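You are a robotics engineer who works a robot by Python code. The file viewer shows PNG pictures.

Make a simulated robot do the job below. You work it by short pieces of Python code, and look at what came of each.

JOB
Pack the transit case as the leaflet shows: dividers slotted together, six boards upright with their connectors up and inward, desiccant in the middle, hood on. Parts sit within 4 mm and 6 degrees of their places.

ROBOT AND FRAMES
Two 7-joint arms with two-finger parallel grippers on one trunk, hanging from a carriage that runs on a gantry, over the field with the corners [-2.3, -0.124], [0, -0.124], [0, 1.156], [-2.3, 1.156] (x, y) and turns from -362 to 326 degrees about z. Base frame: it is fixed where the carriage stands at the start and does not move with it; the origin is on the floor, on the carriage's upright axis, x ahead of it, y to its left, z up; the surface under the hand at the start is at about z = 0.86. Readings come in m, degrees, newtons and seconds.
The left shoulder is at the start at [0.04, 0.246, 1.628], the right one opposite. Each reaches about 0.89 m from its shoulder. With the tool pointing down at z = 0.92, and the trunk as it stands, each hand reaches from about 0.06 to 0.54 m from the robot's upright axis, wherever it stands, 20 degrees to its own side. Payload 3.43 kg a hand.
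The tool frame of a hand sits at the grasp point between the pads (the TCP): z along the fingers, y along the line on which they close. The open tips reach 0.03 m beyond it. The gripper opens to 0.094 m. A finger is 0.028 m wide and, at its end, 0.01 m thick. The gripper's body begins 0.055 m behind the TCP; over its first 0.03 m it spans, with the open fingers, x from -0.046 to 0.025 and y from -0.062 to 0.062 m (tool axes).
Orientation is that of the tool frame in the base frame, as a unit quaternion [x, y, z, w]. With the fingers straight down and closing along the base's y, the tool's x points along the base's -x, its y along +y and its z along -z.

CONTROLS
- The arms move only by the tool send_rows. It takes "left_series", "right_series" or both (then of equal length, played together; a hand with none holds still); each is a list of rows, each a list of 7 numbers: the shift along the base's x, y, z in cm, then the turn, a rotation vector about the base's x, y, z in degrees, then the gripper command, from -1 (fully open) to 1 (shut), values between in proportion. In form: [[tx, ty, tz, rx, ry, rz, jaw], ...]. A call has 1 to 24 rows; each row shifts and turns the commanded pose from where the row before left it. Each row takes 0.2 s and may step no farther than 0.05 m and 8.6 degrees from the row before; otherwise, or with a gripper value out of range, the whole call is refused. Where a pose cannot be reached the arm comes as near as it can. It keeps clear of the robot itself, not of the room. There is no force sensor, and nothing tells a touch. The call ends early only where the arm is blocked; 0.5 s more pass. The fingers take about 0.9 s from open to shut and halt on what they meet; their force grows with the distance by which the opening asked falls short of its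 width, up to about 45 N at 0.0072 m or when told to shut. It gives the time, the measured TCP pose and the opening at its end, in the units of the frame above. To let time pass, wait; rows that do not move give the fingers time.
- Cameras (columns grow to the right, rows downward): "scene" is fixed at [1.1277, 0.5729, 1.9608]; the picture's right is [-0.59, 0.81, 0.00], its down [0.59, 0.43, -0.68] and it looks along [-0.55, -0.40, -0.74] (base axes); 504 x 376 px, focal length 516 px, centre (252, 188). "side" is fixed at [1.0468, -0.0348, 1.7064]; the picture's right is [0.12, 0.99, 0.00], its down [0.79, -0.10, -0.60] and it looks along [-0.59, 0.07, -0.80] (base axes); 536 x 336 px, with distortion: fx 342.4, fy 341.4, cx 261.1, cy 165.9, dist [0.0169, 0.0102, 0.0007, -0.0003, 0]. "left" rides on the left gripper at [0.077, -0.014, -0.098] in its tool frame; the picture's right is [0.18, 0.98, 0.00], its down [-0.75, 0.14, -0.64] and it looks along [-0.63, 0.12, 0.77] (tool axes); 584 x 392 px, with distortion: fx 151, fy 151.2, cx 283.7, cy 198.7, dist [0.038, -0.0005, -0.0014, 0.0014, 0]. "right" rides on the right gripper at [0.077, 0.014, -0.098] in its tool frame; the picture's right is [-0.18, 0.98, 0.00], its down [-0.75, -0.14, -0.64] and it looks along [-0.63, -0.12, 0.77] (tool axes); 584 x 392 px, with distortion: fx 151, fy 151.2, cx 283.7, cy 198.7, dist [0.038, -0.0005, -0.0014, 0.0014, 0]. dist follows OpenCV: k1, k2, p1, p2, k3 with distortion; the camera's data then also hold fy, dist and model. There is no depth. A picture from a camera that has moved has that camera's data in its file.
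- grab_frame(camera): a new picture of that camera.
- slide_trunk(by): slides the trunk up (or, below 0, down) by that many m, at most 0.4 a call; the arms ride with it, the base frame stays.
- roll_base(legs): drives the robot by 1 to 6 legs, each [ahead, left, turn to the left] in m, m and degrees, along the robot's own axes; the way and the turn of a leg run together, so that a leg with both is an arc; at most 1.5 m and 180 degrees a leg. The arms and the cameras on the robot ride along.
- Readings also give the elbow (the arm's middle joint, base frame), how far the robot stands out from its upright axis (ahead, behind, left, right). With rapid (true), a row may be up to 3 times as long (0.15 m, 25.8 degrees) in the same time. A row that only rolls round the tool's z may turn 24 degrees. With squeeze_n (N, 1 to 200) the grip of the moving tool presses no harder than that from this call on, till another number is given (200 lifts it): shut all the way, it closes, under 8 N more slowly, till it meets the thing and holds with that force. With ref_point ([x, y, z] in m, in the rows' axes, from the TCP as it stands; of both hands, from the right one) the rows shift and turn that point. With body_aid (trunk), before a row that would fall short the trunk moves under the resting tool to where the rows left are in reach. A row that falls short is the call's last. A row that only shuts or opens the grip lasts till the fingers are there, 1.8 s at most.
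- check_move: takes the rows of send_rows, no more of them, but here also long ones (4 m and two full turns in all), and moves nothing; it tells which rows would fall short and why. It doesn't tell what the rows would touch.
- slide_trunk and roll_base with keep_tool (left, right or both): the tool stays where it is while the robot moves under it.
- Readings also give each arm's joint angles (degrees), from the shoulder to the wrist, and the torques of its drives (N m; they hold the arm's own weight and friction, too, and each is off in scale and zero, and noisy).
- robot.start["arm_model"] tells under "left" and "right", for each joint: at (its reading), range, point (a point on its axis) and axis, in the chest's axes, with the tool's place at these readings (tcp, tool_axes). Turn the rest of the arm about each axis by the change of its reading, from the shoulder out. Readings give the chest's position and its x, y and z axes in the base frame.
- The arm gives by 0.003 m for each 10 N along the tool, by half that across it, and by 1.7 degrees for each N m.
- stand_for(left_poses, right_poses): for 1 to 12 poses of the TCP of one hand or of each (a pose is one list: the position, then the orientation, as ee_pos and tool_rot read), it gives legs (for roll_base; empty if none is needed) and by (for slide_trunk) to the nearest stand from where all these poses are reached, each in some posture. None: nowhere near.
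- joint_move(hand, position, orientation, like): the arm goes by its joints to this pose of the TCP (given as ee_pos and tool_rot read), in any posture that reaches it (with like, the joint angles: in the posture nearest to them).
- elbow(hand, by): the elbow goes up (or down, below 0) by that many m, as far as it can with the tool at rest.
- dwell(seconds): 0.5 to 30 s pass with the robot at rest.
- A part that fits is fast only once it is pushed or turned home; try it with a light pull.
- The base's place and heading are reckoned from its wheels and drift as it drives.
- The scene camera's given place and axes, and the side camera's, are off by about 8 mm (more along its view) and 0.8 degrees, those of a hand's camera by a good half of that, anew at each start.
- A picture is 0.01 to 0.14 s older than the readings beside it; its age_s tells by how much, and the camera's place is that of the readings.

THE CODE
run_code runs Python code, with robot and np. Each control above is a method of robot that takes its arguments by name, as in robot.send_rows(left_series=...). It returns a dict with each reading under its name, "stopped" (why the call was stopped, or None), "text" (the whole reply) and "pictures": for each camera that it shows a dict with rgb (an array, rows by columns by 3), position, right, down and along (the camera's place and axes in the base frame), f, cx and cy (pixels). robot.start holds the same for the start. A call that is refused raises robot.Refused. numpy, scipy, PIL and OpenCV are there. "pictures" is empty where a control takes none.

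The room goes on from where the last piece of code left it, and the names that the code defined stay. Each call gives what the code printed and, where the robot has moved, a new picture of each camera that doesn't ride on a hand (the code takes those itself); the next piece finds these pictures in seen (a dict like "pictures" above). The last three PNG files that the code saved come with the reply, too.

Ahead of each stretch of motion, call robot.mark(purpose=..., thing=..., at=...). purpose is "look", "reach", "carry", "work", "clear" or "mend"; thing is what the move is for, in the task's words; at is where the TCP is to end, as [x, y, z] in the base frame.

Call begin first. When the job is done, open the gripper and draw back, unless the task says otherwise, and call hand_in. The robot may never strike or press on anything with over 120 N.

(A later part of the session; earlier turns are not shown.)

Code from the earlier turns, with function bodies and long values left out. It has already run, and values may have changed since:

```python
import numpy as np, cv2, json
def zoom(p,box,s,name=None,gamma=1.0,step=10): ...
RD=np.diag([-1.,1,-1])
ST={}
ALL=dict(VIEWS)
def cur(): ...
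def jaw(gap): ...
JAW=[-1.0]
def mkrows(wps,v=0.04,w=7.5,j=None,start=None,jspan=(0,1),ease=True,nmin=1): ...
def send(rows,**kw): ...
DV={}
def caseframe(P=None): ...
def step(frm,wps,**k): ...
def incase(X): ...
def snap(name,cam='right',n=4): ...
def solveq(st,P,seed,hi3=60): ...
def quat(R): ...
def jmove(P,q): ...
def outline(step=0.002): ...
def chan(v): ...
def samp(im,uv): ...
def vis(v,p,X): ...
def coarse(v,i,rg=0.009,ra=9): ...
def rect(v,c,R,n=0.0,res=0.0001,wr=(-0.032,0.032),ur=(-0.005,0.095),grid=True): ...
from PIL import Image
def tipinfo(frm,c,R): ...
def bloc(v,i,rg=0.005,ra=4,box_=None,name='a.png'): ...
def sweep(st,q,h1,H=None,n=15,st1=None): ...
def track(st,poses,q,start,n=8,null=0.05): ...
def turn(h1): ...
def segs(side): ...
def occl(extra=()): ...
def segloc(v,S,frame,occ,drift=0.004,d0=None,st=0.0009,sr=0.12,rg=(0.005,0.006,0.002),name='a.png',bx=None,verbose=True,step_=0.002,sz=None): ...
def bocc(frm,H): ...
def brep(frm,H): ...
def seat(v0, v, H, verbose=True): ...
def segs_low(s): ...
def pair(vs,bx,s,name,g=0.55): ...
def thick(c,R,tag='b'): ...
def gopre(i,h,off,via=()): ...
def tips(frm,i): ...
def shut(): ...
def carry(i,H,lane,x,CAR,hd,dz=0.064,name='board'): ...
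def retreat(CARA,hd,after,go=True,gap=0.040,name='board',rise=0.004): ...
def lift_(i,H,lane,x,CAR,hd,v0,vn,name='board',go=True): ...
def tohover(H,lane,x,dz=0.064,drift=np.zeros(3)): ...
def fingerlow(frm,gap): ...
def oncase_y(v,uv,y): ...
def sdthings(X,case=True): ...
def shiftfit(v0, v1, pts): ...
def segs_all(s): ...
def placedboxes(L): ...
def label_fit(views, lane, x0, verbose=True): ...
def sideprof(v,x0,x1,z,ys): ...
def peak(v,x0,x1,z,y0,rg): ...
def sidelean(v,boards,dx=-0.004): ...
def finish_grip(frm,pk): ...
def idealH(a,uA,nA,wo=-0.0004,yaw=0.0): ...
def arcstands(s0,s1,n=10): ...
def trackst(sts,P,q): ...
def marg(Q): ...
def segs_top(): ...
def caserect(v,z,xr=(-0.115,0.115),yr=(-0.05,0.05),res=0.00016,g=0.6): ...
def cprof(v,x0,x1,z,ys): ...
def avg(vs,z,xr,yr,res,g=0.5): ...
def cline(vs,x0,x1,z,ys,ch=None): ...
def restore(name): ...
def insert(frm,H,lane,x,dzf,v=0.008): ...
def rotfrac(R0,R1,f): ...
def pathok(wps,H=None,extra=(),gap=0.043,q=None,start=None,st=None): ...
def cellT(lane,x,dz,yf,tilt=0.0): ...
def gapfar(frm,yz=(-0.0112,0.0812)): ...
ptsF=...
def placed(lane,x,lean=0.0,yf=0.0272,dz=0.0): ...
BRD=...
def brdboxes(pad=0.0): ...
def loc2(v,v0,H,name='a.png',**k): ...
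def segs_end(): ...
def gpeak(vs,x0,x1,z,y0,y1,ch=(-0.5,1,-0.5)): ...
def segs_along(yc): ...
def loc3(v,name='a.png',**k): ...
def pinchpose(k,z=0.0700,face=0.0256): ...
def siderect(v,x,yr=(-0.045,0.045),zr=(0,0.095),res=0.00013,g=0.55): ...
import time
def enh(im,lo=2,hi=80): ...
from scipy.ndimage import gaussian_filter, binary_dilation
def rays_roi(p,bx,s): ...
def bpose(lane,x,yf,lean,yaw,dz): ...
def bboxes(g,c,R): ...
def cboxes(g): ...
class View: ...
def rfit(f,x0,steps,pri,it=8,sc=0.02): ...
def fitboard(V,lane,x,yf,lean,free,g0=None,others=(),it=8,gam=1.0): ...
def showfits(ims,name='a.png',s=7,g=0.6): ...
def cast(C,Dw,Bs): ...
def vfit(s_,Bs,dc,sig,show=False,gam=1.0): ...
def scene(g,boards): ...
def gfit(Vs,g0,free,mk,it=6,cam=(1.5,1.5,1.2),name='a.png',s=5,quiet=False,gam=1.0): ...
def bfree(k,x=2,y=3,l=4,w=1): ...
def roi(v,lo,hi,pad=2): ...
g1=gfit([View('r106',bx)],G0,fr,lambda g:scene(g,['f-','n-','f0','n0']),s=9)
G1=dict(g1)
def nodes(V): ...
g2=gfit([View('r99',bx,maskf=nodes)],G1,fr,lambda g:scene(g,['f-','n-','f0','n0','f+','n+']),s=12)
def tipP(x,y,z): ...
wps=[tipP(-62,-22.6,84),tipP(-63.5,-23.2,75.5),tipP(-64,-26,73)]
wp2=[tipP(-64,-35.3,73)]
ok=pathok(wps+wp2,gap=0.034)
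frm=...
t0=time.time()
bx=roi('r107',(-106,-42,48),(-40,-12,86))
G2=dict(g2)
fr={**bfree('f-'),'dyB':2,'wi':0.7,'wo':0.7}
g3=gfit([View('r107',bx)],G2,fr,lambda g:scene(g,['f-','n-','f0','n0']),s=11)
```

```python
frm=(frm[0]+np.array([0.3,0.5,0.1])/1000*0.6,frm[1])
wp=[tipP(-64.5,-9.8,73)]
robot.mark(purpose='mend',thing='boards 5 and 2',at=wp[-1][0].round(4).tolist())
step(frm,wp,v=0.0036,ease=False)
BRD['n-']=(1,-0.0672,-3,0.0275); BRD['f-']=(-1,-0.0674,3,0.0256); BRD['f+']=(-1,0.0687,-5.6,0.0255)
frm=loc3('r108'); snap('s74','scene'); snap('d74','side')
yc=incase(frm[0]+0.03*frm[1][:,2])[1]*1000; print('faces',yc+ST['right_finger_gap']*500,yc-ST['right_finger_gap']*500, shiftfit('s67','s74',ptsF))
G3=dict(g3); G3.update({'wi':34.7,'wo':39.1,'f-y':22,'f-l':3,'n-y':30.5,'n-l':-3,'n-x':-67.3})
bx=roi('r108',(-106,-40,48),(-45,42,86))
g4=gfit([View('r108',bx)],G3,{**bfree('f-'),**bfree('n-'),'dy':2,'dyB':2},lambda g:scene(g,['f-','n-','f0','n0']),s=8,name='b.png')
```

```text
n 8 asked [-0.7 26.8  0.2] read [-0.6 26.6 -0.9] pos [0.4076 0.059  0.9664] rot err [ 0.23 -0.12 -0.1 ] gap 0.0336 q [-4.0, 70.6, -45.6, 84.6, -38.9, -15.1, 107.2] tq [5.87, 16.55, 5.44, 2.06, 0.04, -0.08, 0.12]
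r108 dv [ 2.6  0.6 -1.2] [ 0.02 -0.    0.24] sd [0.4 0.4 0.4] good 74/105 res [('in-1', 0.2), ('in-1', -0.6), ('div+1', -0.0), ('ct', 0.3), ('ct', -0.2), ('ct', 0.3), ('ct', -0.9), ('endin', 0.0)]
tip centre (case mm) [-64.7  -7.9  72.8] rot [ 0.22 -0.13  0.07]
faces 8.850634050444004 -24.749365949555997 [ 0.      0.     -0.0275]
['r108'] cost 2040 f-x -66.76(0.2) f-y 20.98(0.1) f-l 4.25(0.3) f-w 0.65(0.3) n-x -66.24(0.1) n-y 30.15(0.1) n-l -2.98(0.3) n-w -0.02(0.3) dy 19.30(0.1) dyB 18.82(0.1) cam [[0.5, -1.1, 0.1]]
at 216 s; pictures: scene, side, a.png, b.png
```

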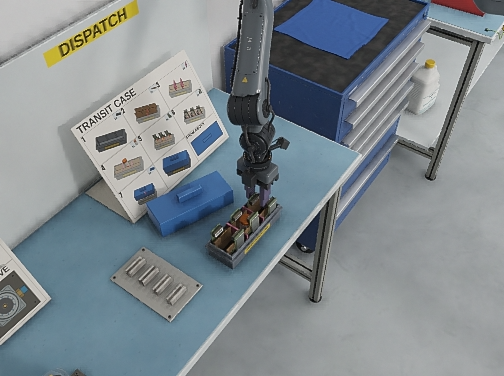

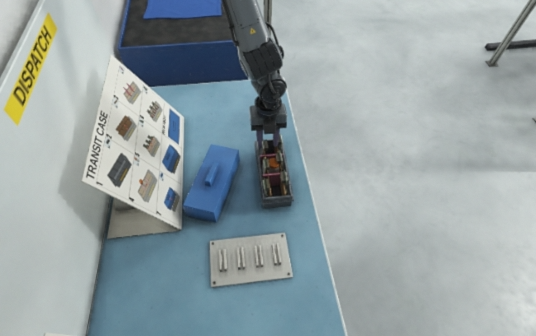

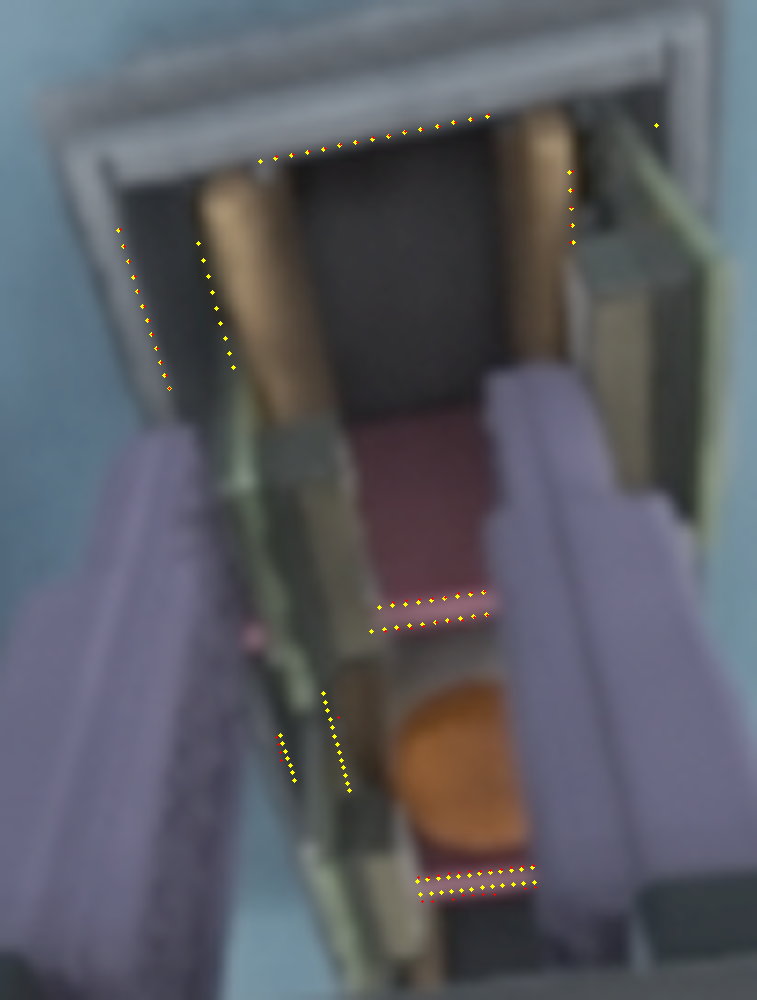

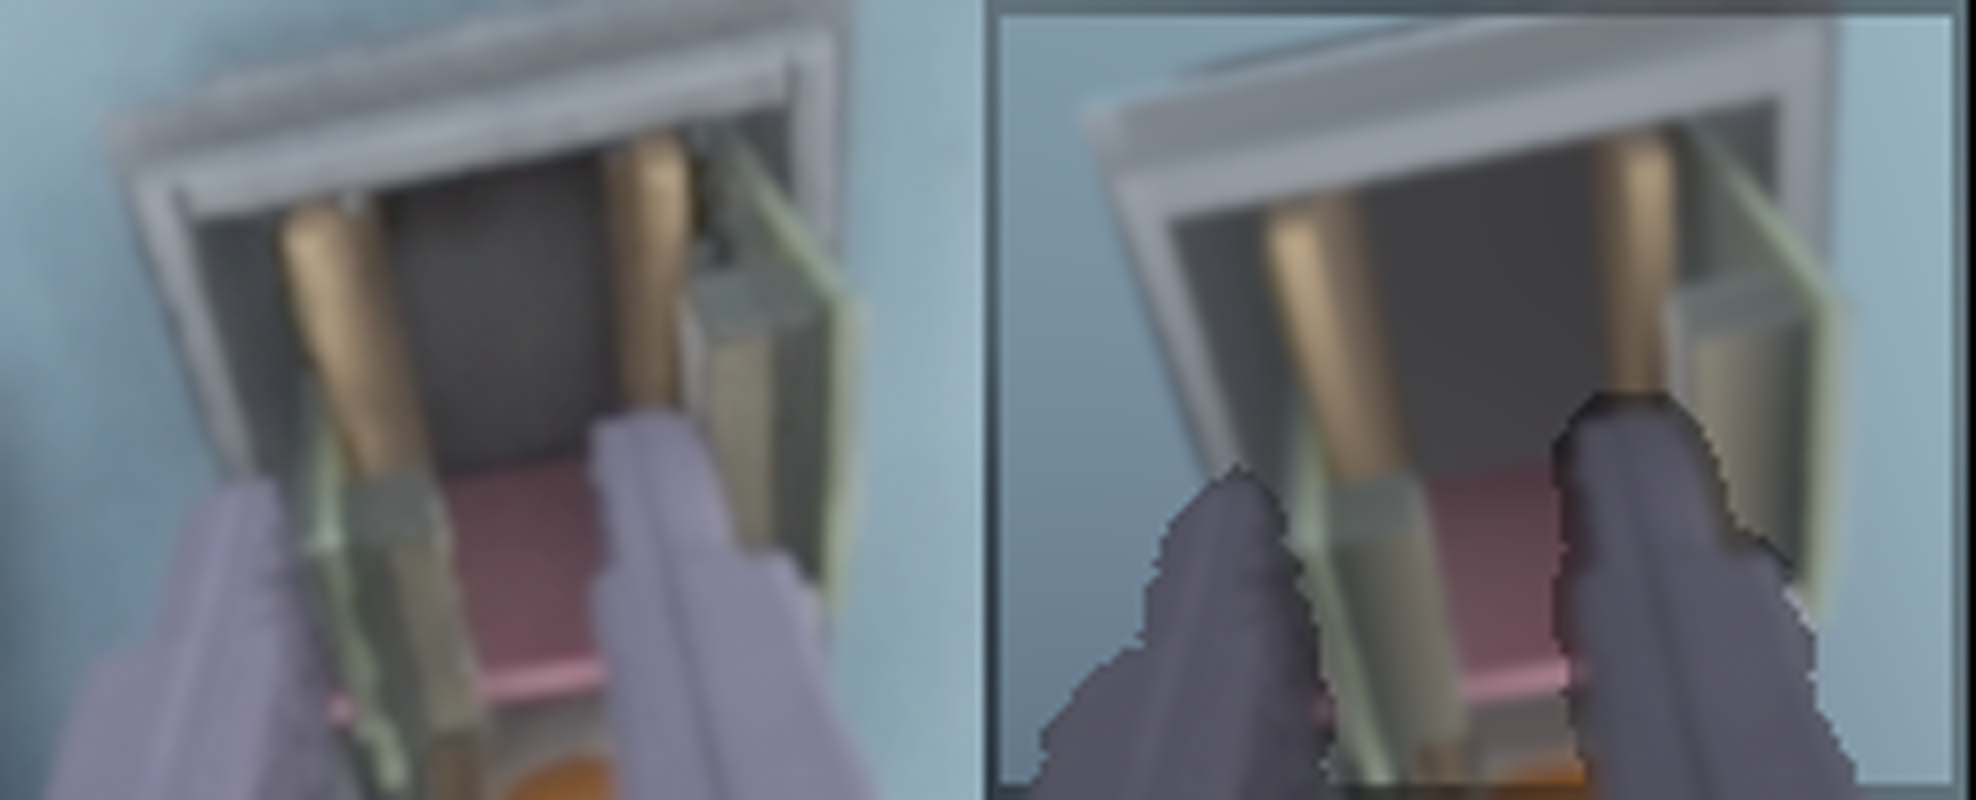

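```python
robot.mark(purpose='mend',thing='board 2',at=cur()[0].round(4).tolist())
r=send([[0,0,0,0,0,0,jaw(0.0307)]],squeeze_n=20); print(ST['right_finger_gap'],r['t'])
frm=loc3('r109',name=None); snap('s75','scene'); print(shiftfit('s67','s75',ptsF))
G4=dict(g4); G4.update({'f-y':19.8,'f-l':5.5})
bx=roi('r109',(-106,-40,48),(-45,42,86)); V=View('r109',bx)
g5=gfit([V],G4,{**bfree('f-'),**bfree('n-'),'dy':2,'dyB':2},lambda g:scene(g,['f-','n-','f0','n0']),s=8,name='b.png')
pair(['d72','d73','d74'],(250,130,295,205),11,'a.png',0.7)
```

```text
0.0308 217.2
r109 dv [ 1.7 -0.1 -1.5] [0.01 0.05 0.17] sd [0.4 0.4 0.4] good 77/104 res [('div-1', 1.1), ('in-1', -0.3), ('div-1', 1.3), ('in-1', -0.6), ('div+1', 0.1), ('ct', 0.1), ('ct', -0.3), ('ct', 0.2), ('ct', -1.0), ('endin', 0.1)]
tip centre (case mm) [-64.8  -7.8  73.3] rot [-0.   -0.23  0.08]
[ 0.     0.    -0.022]
['r109'] cost 2143 f-x -66.90(0.3) f-y 19.40(0.1) f-l 7.39(0.3) f-w 0.19(0.3) n-x -66.01(0.1) n-y 30.32(0.1) n-l -2.66(0.3) n-w 0.39(0.2) dy 19.22(0.1) dyB 19.15(0.1) cam [[0.6, -0.7, -0.2]]
at 217 s; pictures: scene, side, b.png, a.png
```

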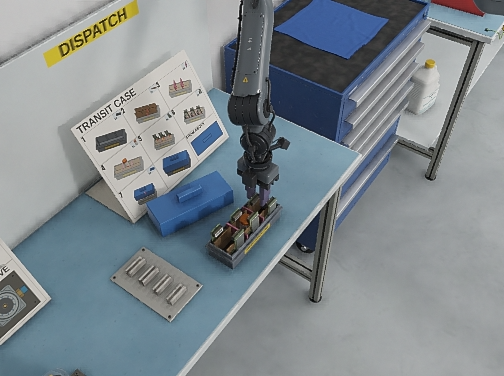

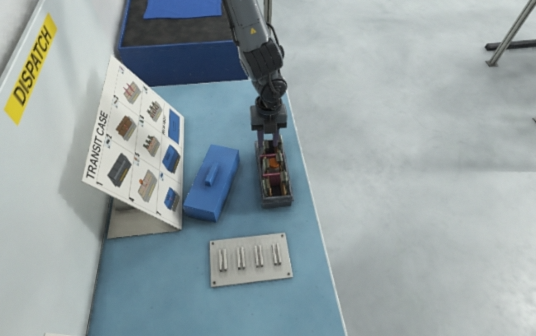

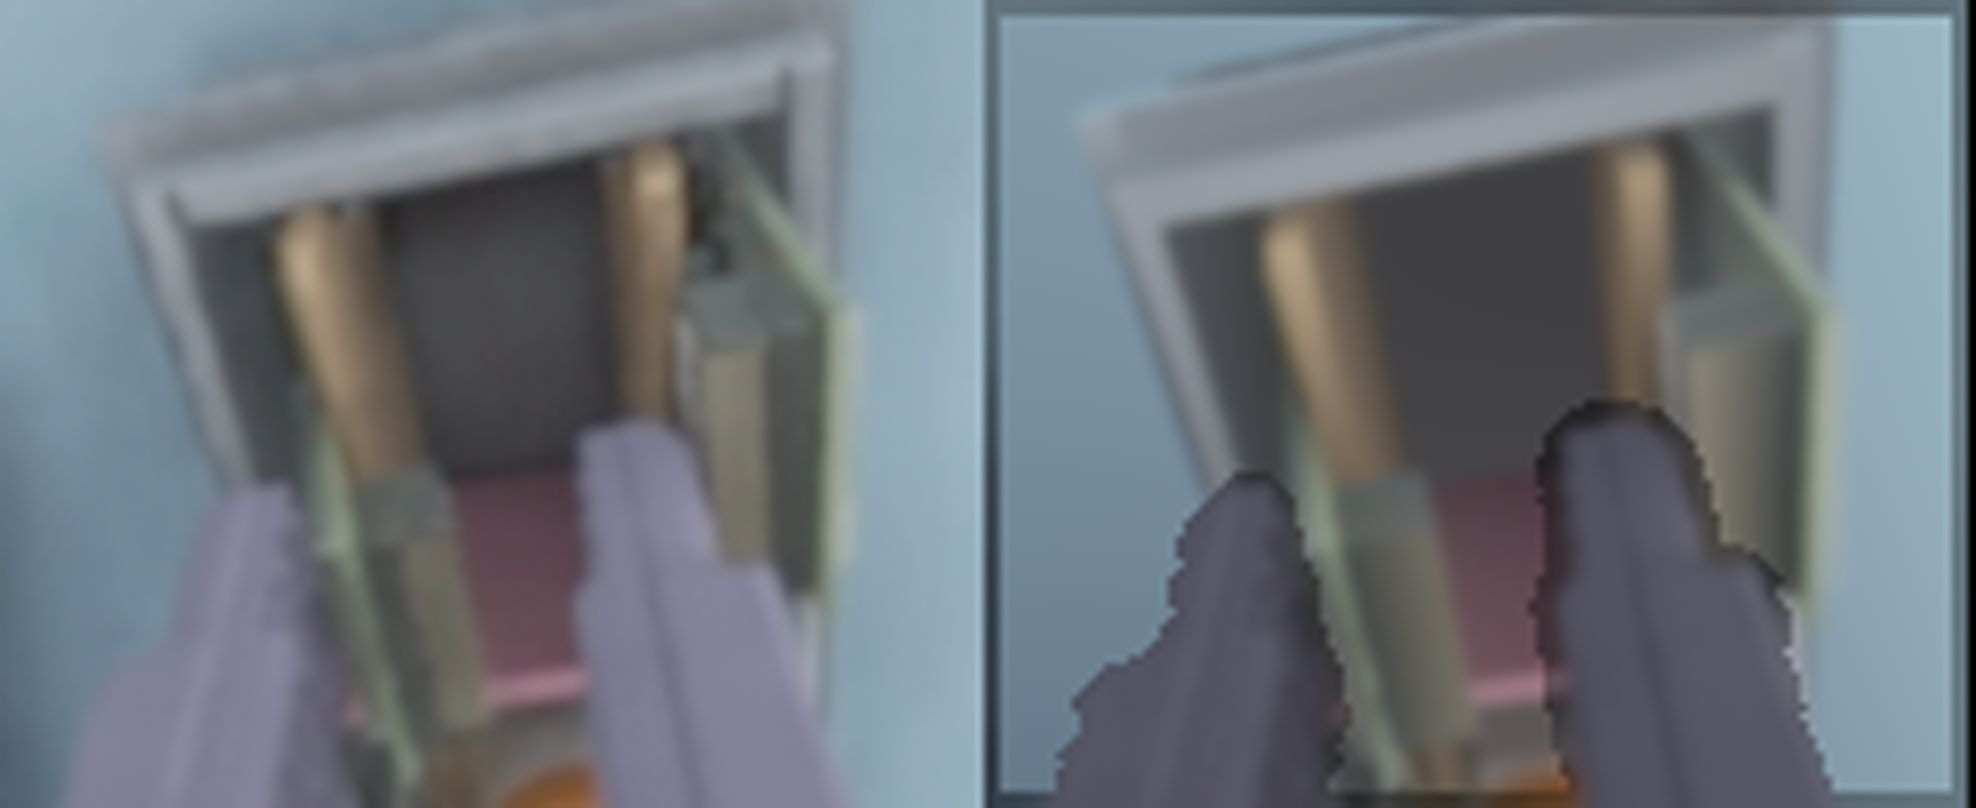

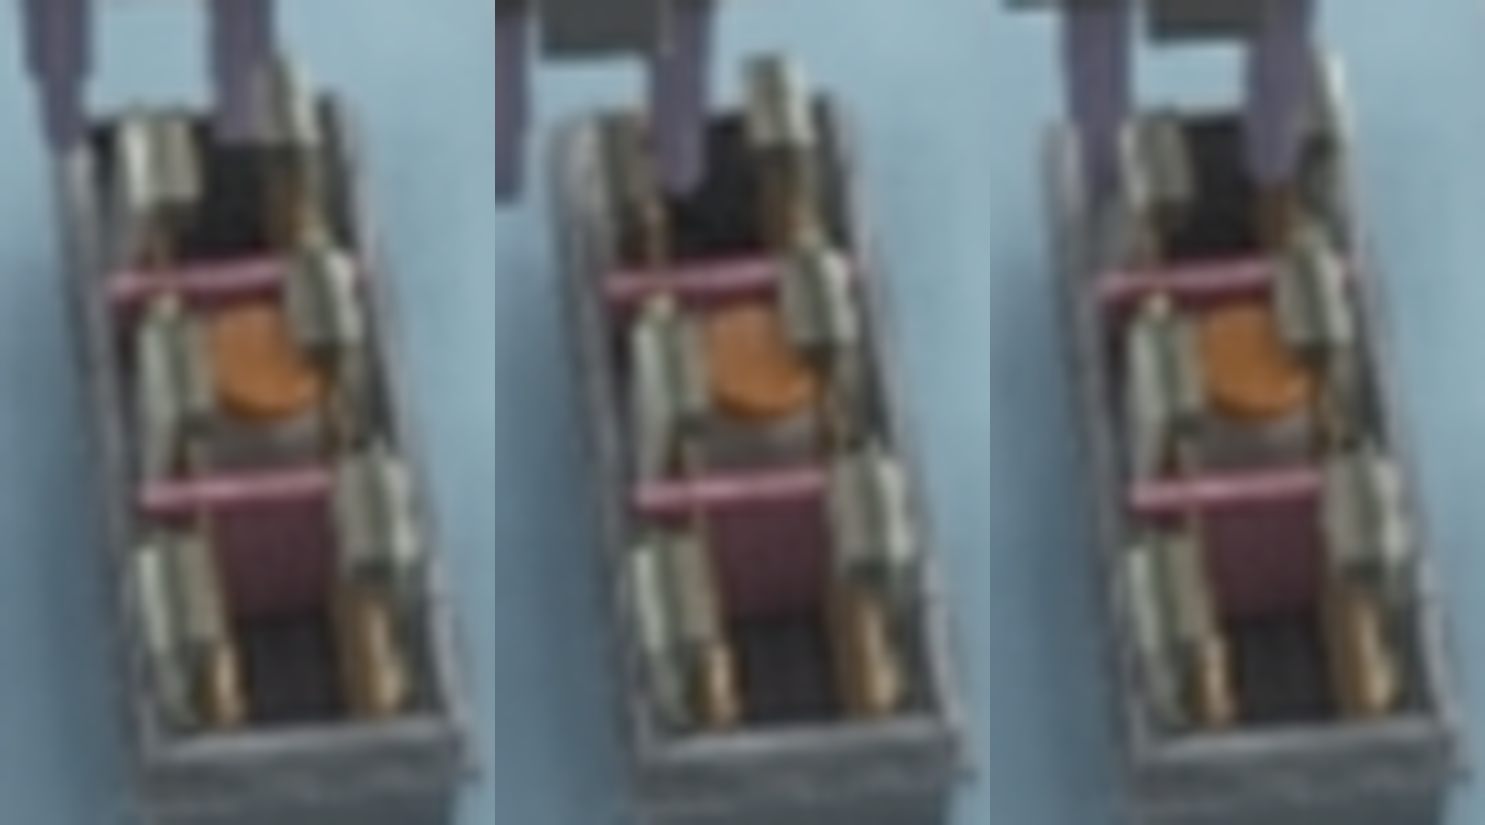

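```python
frm=(frm[0]+np.array([0.6,-0.7,-0.2])/1000*0.6,frm[1])
wp=[tipP(-64,-33.7,73.3)]
robot.mark(purpose='mend',thing='board 2',at=wp[-1][0].round(4).tolist())
step(frm,wp,v=0.0037,ease=False)
BRD['f-']=(-1,-0.0672,-3,0.0268)
frm=loc3('r110',name=None); snap('s76','scene'); snap('d76','side')
yc=incase(frm[0]+0.03*frm[1][:,2])[1]*1000; print('faces',yc+ST['right_finger_gap']*500,yc-ST['right_finger_gap']*500, shiftfit('s67','s76',ptsF))
G5=dict(g5); G5.update({'f-y':30.3,'f-l':-3})
bx=roi('r110',(-106,-42,48),(-42,42,86)); V=View('r110',bx)
g6=gfit([V],G5,{**bfree('f-'),**bfree('n-'),'dy':2,'dyB':2},lambda g:scene(g,['f-','n-','f0','n0']),s=8,name='b.png')
Image.fromarray(np.hstack([siderect('r107',-0.0775,(-0.045,-0.01),res=0.0001),siderect('r110',-0.0775,(-0.045,-0.01),res=0.0001)])).save('a.png')
```

```text
n 7 asked [  0.4 -25.5   0.1] read [ -0.4 -24.9  -2.1] pos [0.4076 0.0355 0.9669] rot err [-0.   -0.34 -0.1 ] gap 0.0308 q [-5.3, 71.9, -45.6, 82.5, -37.2, -12.2, 105.6] tq [4.67, 17.92, 5.24, 1.62, 0.2, -0.02, 0.1]
r110 dv [ 2.5 -0.5 -1.1] [-0.03 -0.04  0.04] sd [0.4 0.3 0.4] good 77/120 res [('div-1', 0.2), ('in-1', -0.9), ('div-1', 0.3), ('in-1', 0.9), ('in-1', 0.5), ('div+1', -0.7), ('in+1', 0.6), ('ce+1', -0.2), ('ce-1', -0.8), ('endin', 0.1)]
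tip centre (case mm) [-64.  -34.4  72.9] rot [-0.05 -0.35 -0.13]
faces -19.039793927490102 -49.8397939274901 [ 0.     -0.     -0.0197]
['r110'] cost 3943 f-x -66.62(0.2) f-y 28.92(0.1) f-l -5.13(0.2) f-w 3.46(0.3) n-x -66.47(0.1) n-y 30.31(0.1) n-l -3.06(0.2) n-w 1.55(0.2) dy 18.88(0.1) dyB 19.11(0.1) cam [[0.4, 0.9, -0.0]]
at 219 s; pictures: scene, side, a.png
```

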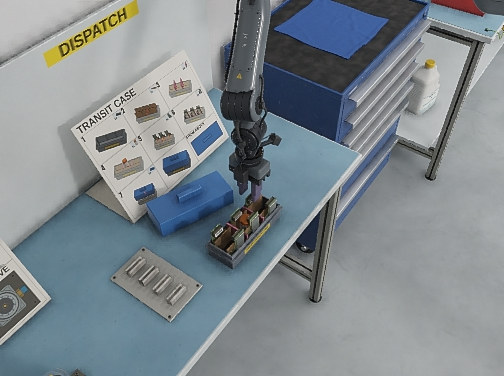

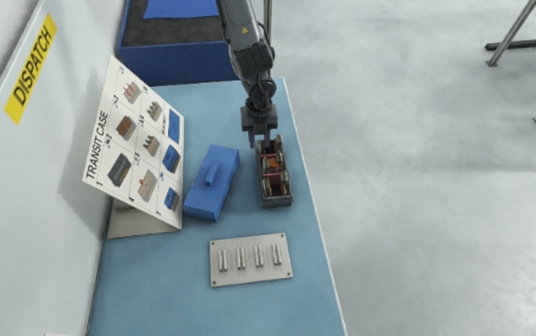

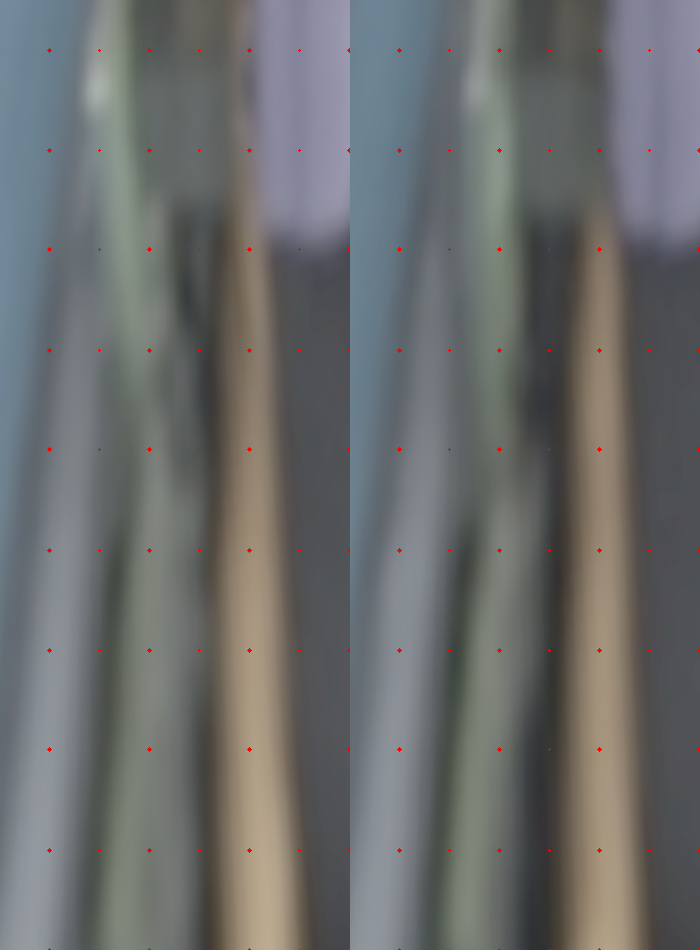

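```python
for y0,l0 in((29.2,-1),(29.5,-2.5)):
    G5=dict(g5); G5.update({'f-y':y0,'f-l':l0,'f-w':0,'f-x':-67.2,'dyB':19.6})
    bx=roi('r110',(-106,-42,48),(-42,-12,86)); V=View('r110',bx)
    g6=gfit([V],G5,{**bfree('f-',w=0.5),'dyB':2},lambda g:scene(g,['f-','n-','f0','n0']),s=10,name='b.png')
snap('r111'); DV['r111']=DV['r110']
pair(['r107','r110','r111'],(262,112,312,205),10,'a.png',0.5)
```

```text
['r110'] cost 539 f-x -67.74(0.2) f-y 28.99(0.1) f-l -0.20(0.2) f-w -0.31(0.2) dyB 19.09(0.1) cam [[0.1, 0.8, 0.8]]
['r110'] cost 544 f-x -67.63(0.2) f-y 29.07(0.1) f-l -1.08(0.2) f-w 0.02(0.2) dyB 19.22(0.1) cam [[0.2, 0.7, 0.2]]
at 219 s; pictures: b.png, a.png
```

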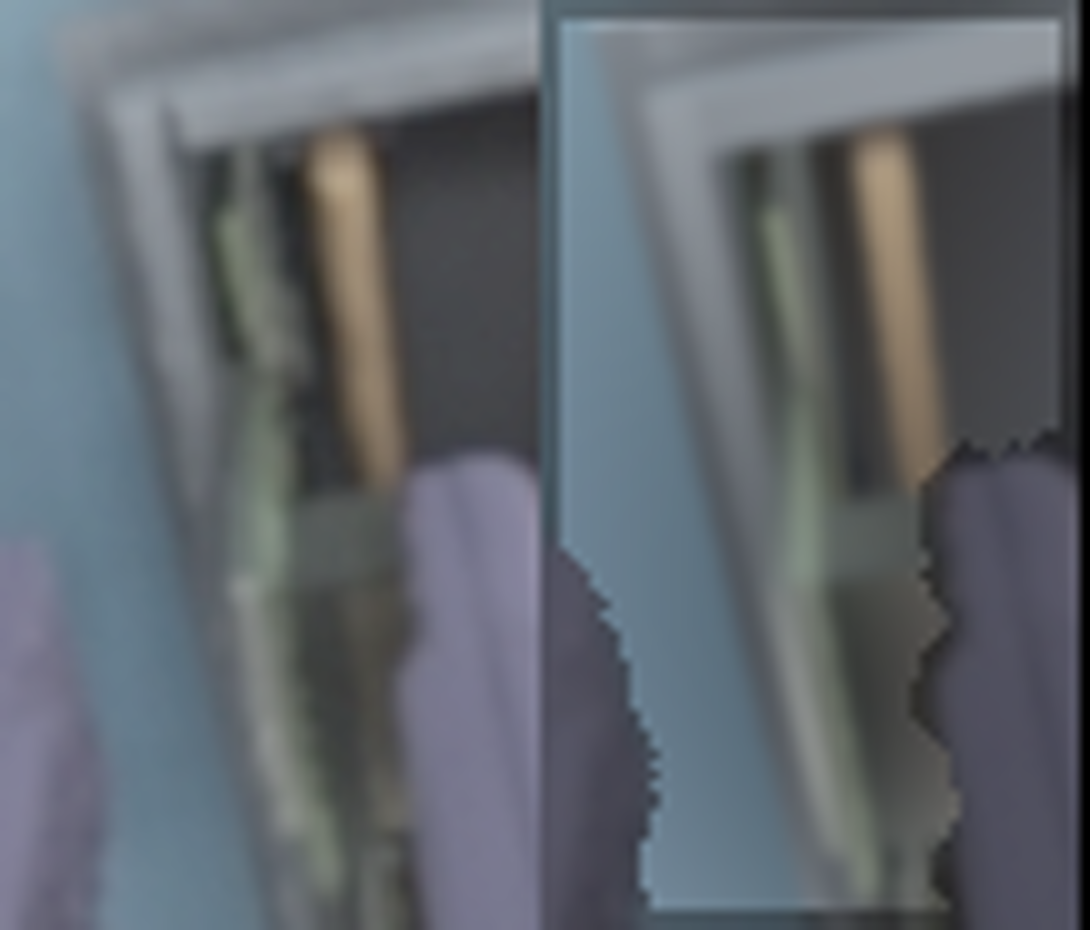

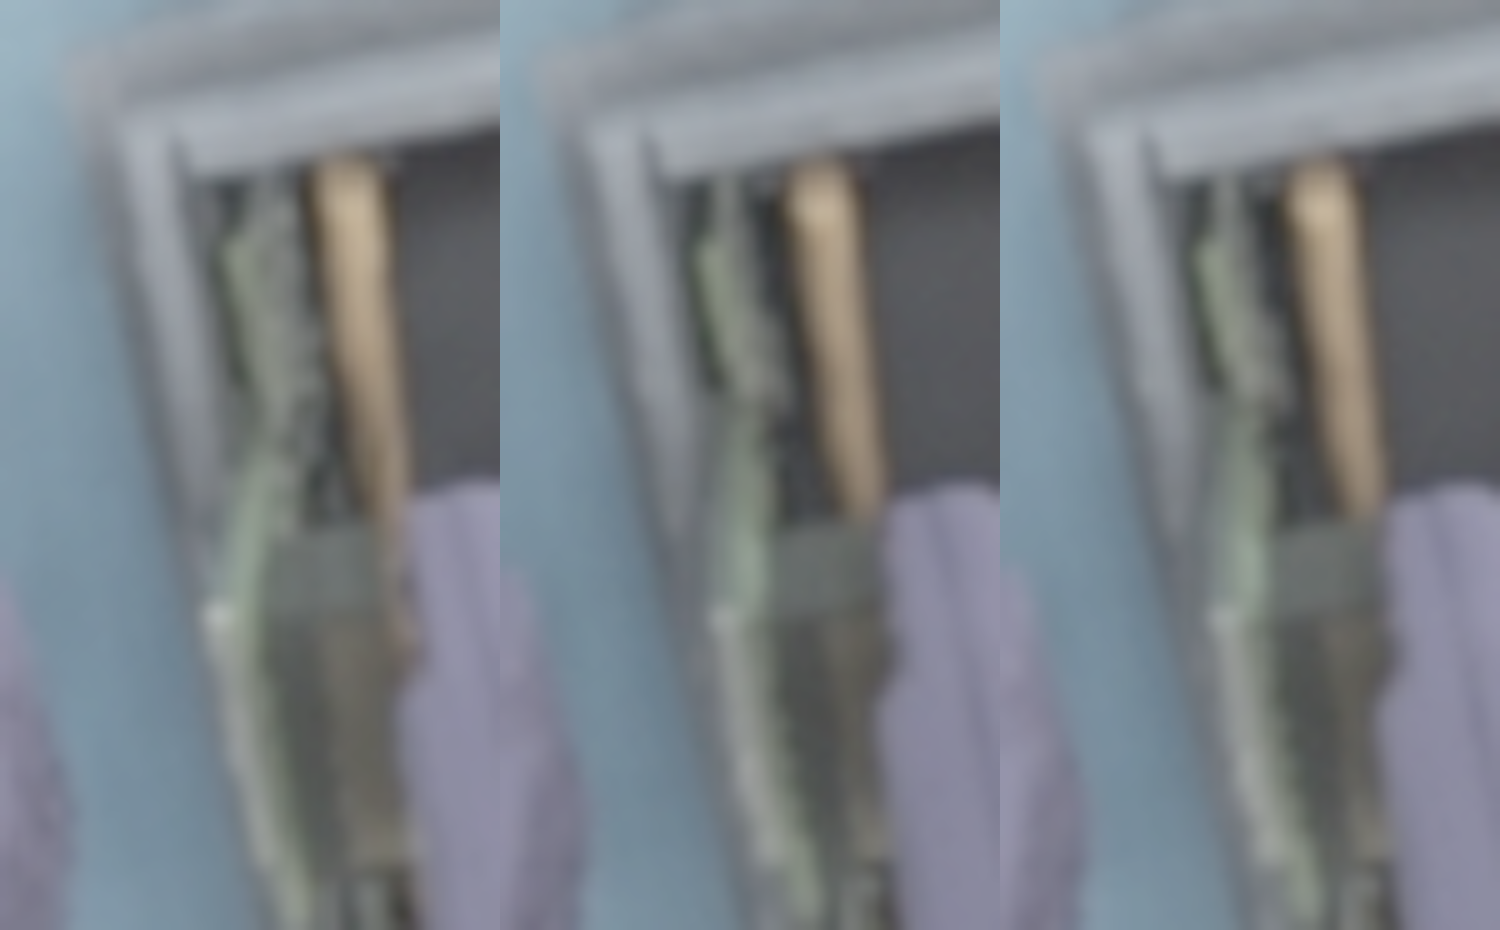

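```python
r=send([[0,0,0,0,0,0,jaw(0.0276)]],squeeze_n=20); print(ST['right_finger_gap'],r['t'])
frm=loc3('r112',name=None); snap('s77','scene'); print(shiftfit('s67','s77',ptsF))
for y0,l0 in((30.2,-2),(30.6,-4)):
    G5=dict(g6); G5.update({'f-y':y0,'f-l':l0,'f-w':0})
    bx=roi('r112',(-106,-42,48),(-42,-12,86)); V=View('r112',bx)
    g7=gfit([V],G5,{**bfree('f-',w=0.5),'dyB':2},lambda g:scene(g,['f-','n-','f0','n0']),s=10,name=None)
pair(['r107','r110','r112'],(262,112,312,205),10,'a.png',0.5)
```

```text
0.028 219.6
r112 dv [ 2.3 -0.3 -1.1] [-0.02 -0.02  0.05] sd [0.4 0.4 0.4] good 55/122 res [('div-1', -0.0), ('in-1', 0.3), ('div+1', -0.9), ('in+1', 0.6), ('ce+1', -0.2), ('ce-1', 0.2), ('endin', 0.0)]
tip centre (case mm) [-64.2 -34.   72.8] rot [-0.03 -0.34 -0.13]
[-0.0001 -0.0001  0.0565]
['r112'] cost 540 f-x -67.04(0.3) f-y 30.11(0.1) f-l -2.13(0.2) f-w -0.37(0.3) dyB 19.39(0.1) cam [[0.3, 0.7, 0.0]]
['r112'] cost 542 f-x -66.98(0.2) f-y 30.29(0.1) f-l -2.57(0.2) f-w -0.16(0.3) dyB 19.36(0.1) cam [[0.2, 0.7, 0.3]]
at 220 s; pictures: scene, side, a.png
```

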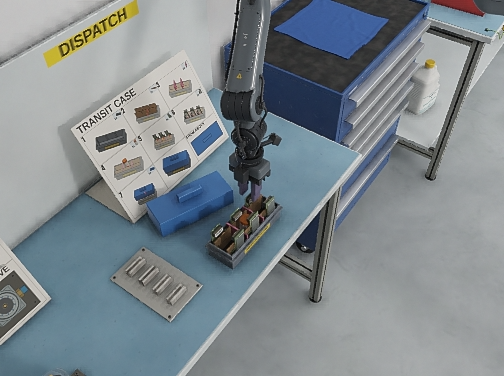

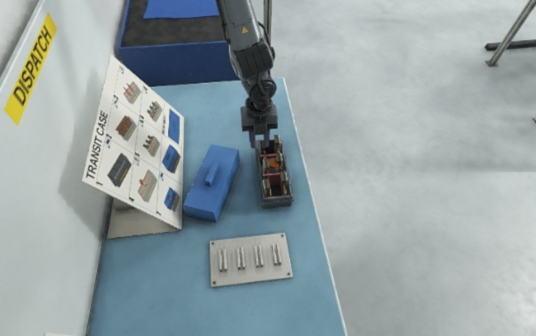

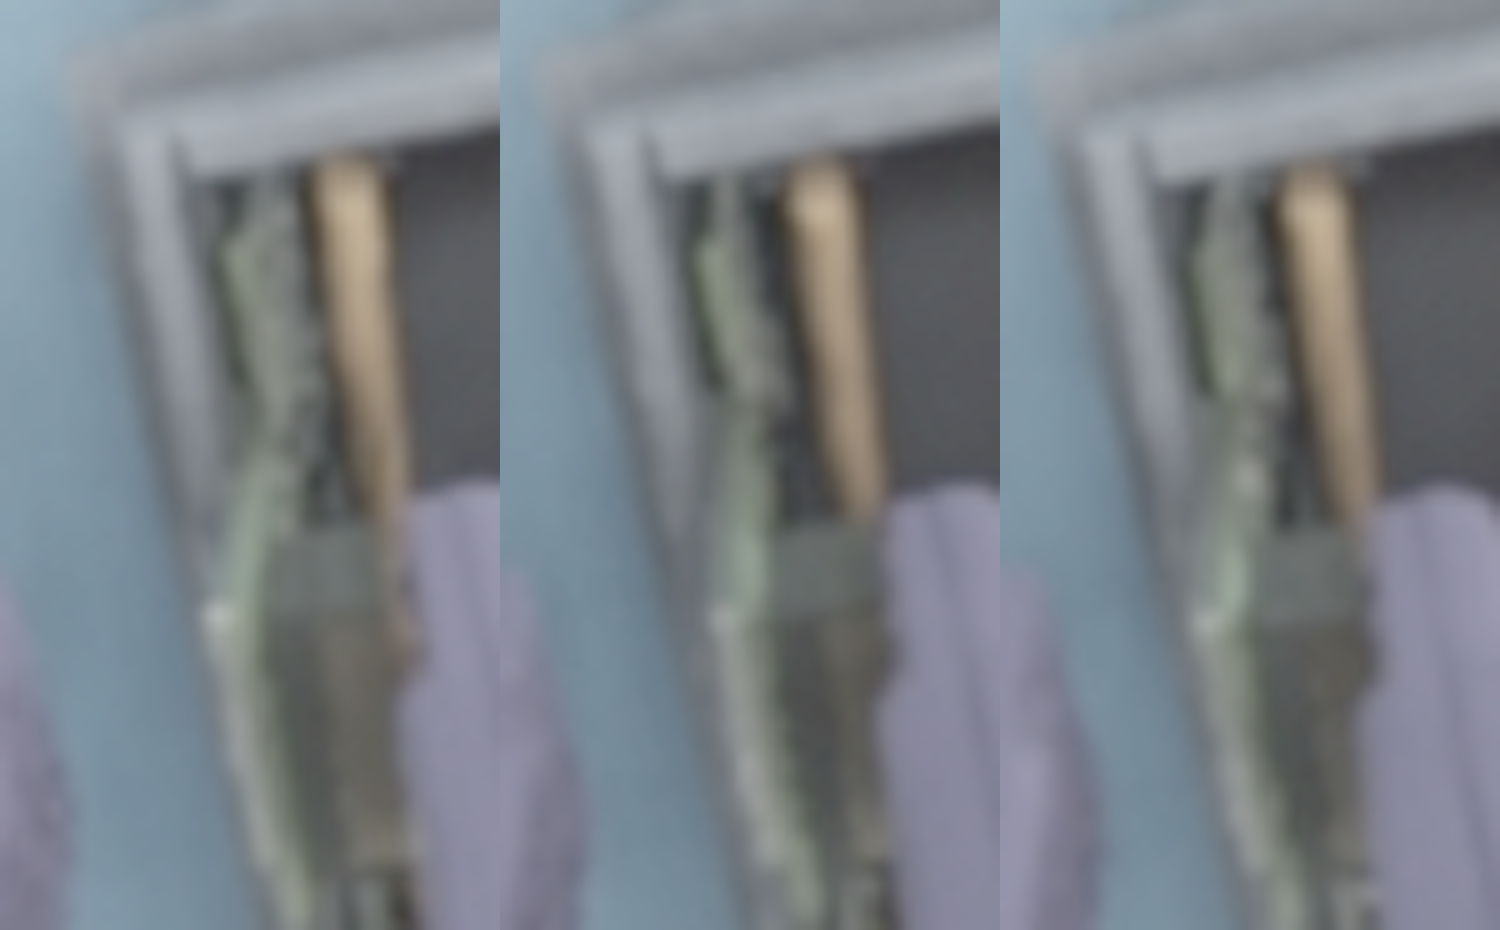

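```python
frm=(frm[0]+np.array([0.25,0.7,0.1])/1000*0.6,frm[1])
w1=[tipP(-63,-29,74.5)]
w2=[tipP(-45,-27.8,75.5),tipP(-12,-27.6,75.5),tipP(-4,-25,74.5)]
w3=[tipP(-3.5,-13.7,74.3)]
ok=pathok(w1+w2+w3,gap=0.042)
if ok:
    robot.mark(purpose='mend',thing='board 4',at=w3[-1][0].round(4).tolist())
    rows=mkrows(w1,start=frm,v=0.003,ease=False,j=jaw(0.042),nmin=3,jspan=(0,0.67)); j0=JAW[0]; JAW[0]=jaw(0.042)
    rows+=mkrows(w2,start=w1[-1],v=0.014)+mkrows(w3,start=w2[-1],v=0.003,ease=False); JAW[0]=j0
    print(np.round(np.array(rows)*[10,10,10,1,1,1,1],2)[:,[0,1,2,6]].tolist())
    p0=cur()[0]; send(rows); print(np.round((cur()[0]-p0)*1000,1),np.round(np.array(rows)[:,:3].sum(0)*10,1),ST['right_finger_gap'])
    BRD['n0']=(1,-0.001,-3,0.0268); BRD['f0']=(-1,0.001,0.9,0.0249)
    frm=loc3('r113'); snap('s78','scene'); snap('d78','side')
    yc=incase(frm[0]+0.03*frm[1][:,2])[1]*1000; print('faces',yc+ST['right_finger_gap']*500+10.3,yc-ST['right_finger_gap']*500, shiftfit('s67','s78',ptsF))
```

```text
OK end q [  8.  65. -47.  71. -47. -13. 101.] marg [47, 46, 46, 45, 44, 44, 43, 41, 40, 38, 38, 38, 37, 37, 37, 37] {'case': [1, 2, 2, 3, 4, 4, 5, 5, 5, 6, 6, 6, 6, 6, 6, 6, 6, 6, 6, 7, 7, 7, 7, 7, 6, 5, 3, 1, -1, -2, -4]}
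[[0.42, 1.52, 0.54, 0.26], [0.42, 1.52, 0.54, 0.11], [0.42, 1.52, 0.54, 0.11], [5.93, 0.48, 0.45, 0.11], [11.87, 0.57, 0.55, 0.11], [11.99, -0.02, 0.0, 0.11], [11.98, -0.04, 0.0, 0.11], [11.65, 0.33, -0.14, 0.11], [5.61, 2.18, -0.86, 0.11], [0.15, 2.82, -0.05, 0.11], [0.15, 2.82, -0.05, 0.11], [0.15, 2.82, -0.05, 0.11], [0.15, 2.82, -0.05, 0.11]]
[61.  18.4  1.3] [60.9 19.4  1.4] 0.0419
r113 dv [ 3.4  1.1 -1.8] [ 0.04 -0.06  0.12] sd [0.3 0.3 0.3] good 124/167 res [('div-1', 0.2), ('in-1', -0.6), ('div-1', 0.8), ('in-1', -0.3), ('div-1', 0.5), ('div+1', -0.2), ('in+1', 1.1), ('div+1', -0.5), ('ct', 0.0), ('ct', 0.0), ('ce-1', -0.1), ('ce+1', 0.3), ('ct', 0.3), ('ct', -0.5), ('endin', 0.1)]
tip centre (case mm) [ -3.  -12.6  73.8] rot [0.   0.26 0.06]
faces 18.665643836350682 -33.53435616364932 [-0.     -0.0002  0.118 ]
at 223 s; pictures: scene, side, a.png
```

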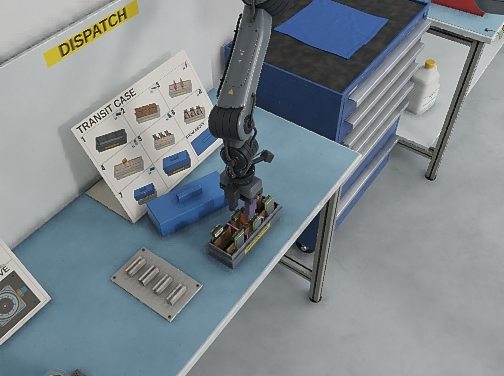

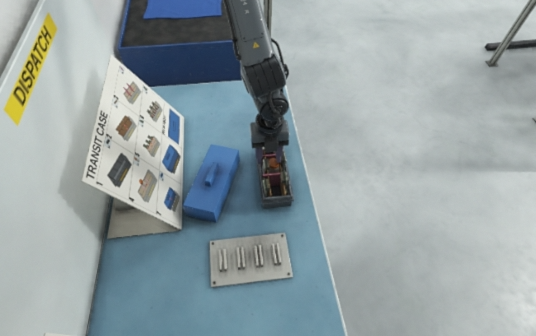

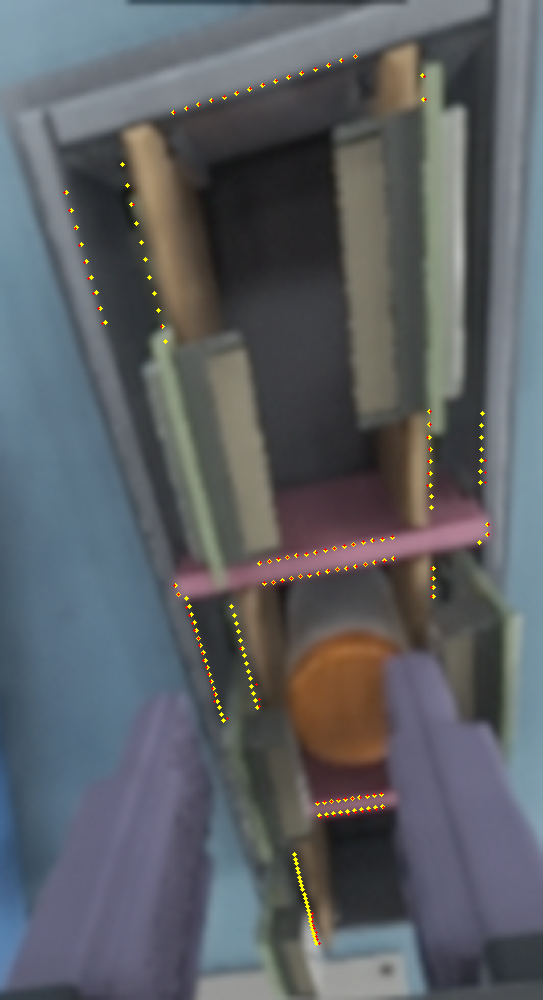

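```python
pair(['s74','s75','s76','s77','s78'],(240,185,285,235),7.5,'a.png',0.7)
pair(['r108','r110','r112'],(255,105,385,235),4.4,'b.png',0.55)
G6=dict(g7); G6.update({'f-y':20.5,'f-l':5.5,'n-y':19.7,'n-l':6,'n0y':30.2,'n0l':-3,'f-x':-67.2,'n-x':-66.5})
bx=roi('r113',(-106,-42,48),(30,42,86)); V=View('r113',bx,maskf=nodes)
g8=gfit([V],G6,{**bfree('f-'),**bfree('n-'),**bfree('n0'),**bfree('f0'),'dy':2,'dyB':2},lambda g:scene(g,['f-','n-','f0','n0','f+']),s=5,name='c.png',it=4)
print({k:ST[k] for k in ST if 'left' in k or 'chest' in k})
```

```text
['r113'] cost 20236 f-x -66.79(0.1) f-y 20.02(0.0) f-l 6.39(0.1) f-w -0.16(0.1) n-x -66.22(0.0) n-y 20.11(0.0) n-l 6.94(0.1) n-w 0.42(0.1) n0x 0.30(0.2) n0y 30.94(0.1) n0l -1.33(0.3) n0w 1.10(0.2) f0x 1.24(0.2) f0y 24.50(0.1) f0l -0.84(0.4) f0w 0.01(0.3) dy 19.60(0.0) dyB 19.07(0.0) cam [[0.2, -0.4, 1.0]]
{'left_ee_pos': [0.3521, 0.8653, 1.1201], 'left_tool_rot': [-0.187, 0.982, 0.0, 0.001], 'left_finger_gap': 0.0938, 'left_joint angles': [10.0, -4.8, 9.2, 93.3, -27.1, -103.8, 18.2], 'left_joint torques': [9.41, -0.47, -0.58, 7.98, -0.02, -0.08, -0.06], 'left_elbow': [0.0311, 0.7169, 1.2612], 'trunk travel left (down, up)': [-0.743, 0.038], 'chest position': [-0.0039, 0.4621, 1.5897], 'chest axes': [[0.9296, 0.3686, -0.0001], [-0.3686, 0.9296, 0.0], [0.0, 0.0, 1.0]]}
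at 223 s; pictures: a.png, b.png
```

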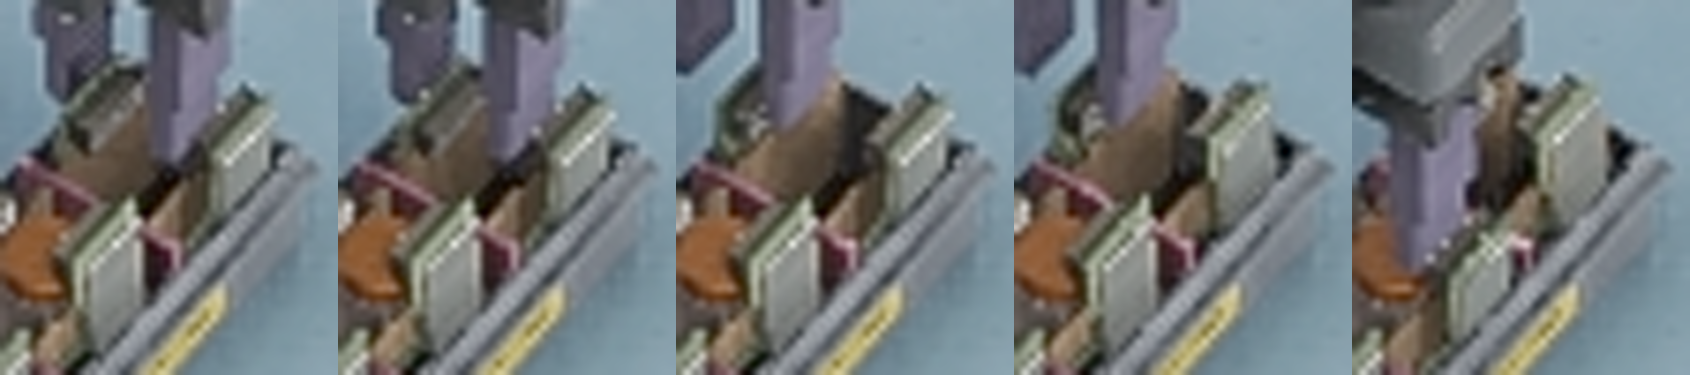

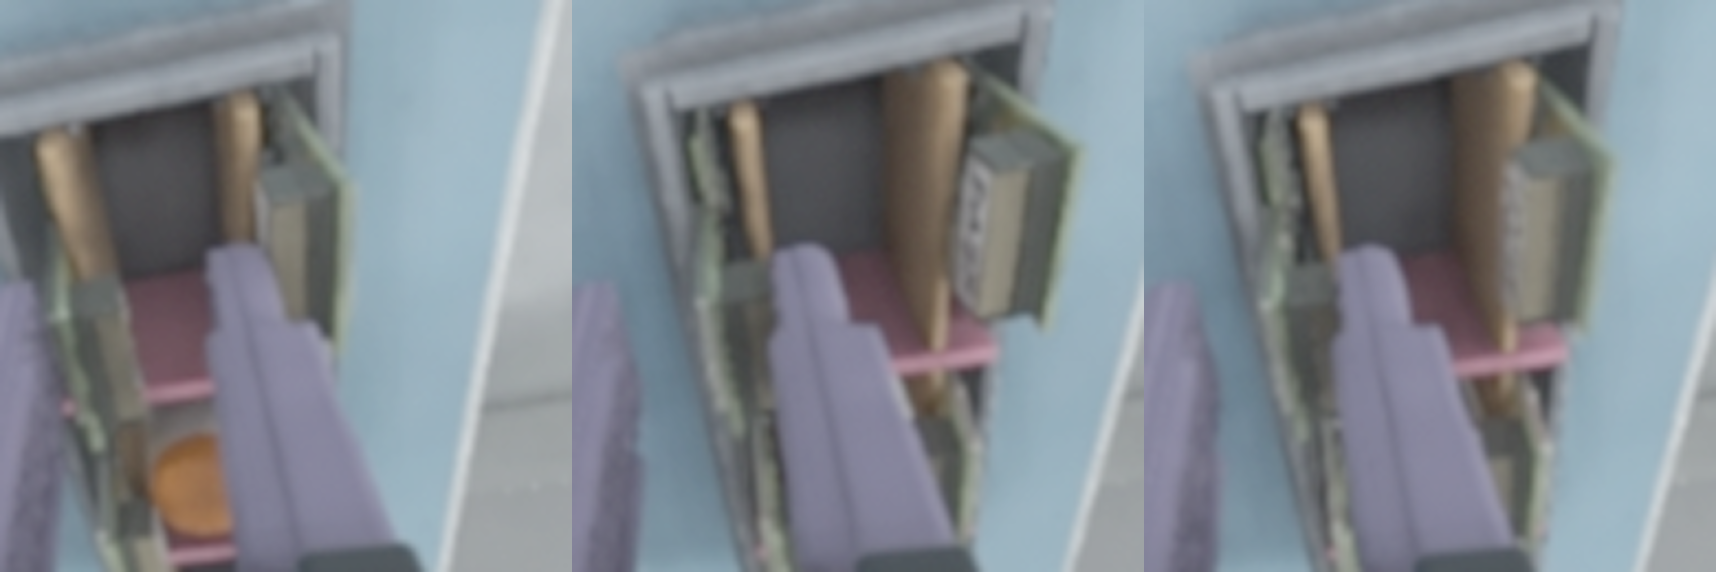

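```python
bx=roi('r113',(-32,12,48),(12,42,86)); print(bx)
for y0,l0 in((30.2,-2.5),(31.2,-4.5)):
    G7=dict(g8); G7.update({'n0y':y0,'n0l':l0,'n0w':0,'n0x':-0.5})
    V=View('r113',bx,maskf=nodes)
    g9=gfit([V],G7,{**bfree('n0',w=0.5)},lambda g:scene(g,['f-','n-','f0','n0','f+']),s=10,name='b.png',cam=(0.7,0.7,0.7))
zoom(ALL['r113'],(255,125,345,215),11,'a.png',0.55)
Image.fromarray(np.hstack([siderect('r113',-0.0265,(0.0,0.045),res=0.0001),siderect('r113',-0.017,(0.0,0.045),res=0.0001),siderect('r108',-0.0925,(0.0,0.045),res=0.0001),siderect('r108',-0.0787,(0.0,0.045),res=0.0001)])).save('c.png')
```

```text
(303, 123, 356, 197)
['r113'] cost 258 n0x 0.53(0.2) n0y 30.04(0.2) n0l -3.05(0.4) n0w 0.50(0.3) cam [[0.7, -0.3, 0.4]]
['r113'] cost 262 n0x 0.63(0.2) n0y 29.89(0.2) n0l -4.14(0.3) n0w 0.40(0.3) cam [[0.4, -0.6, 1.1]]
at 223 s; pictures: b.png, a.png, c.png
```

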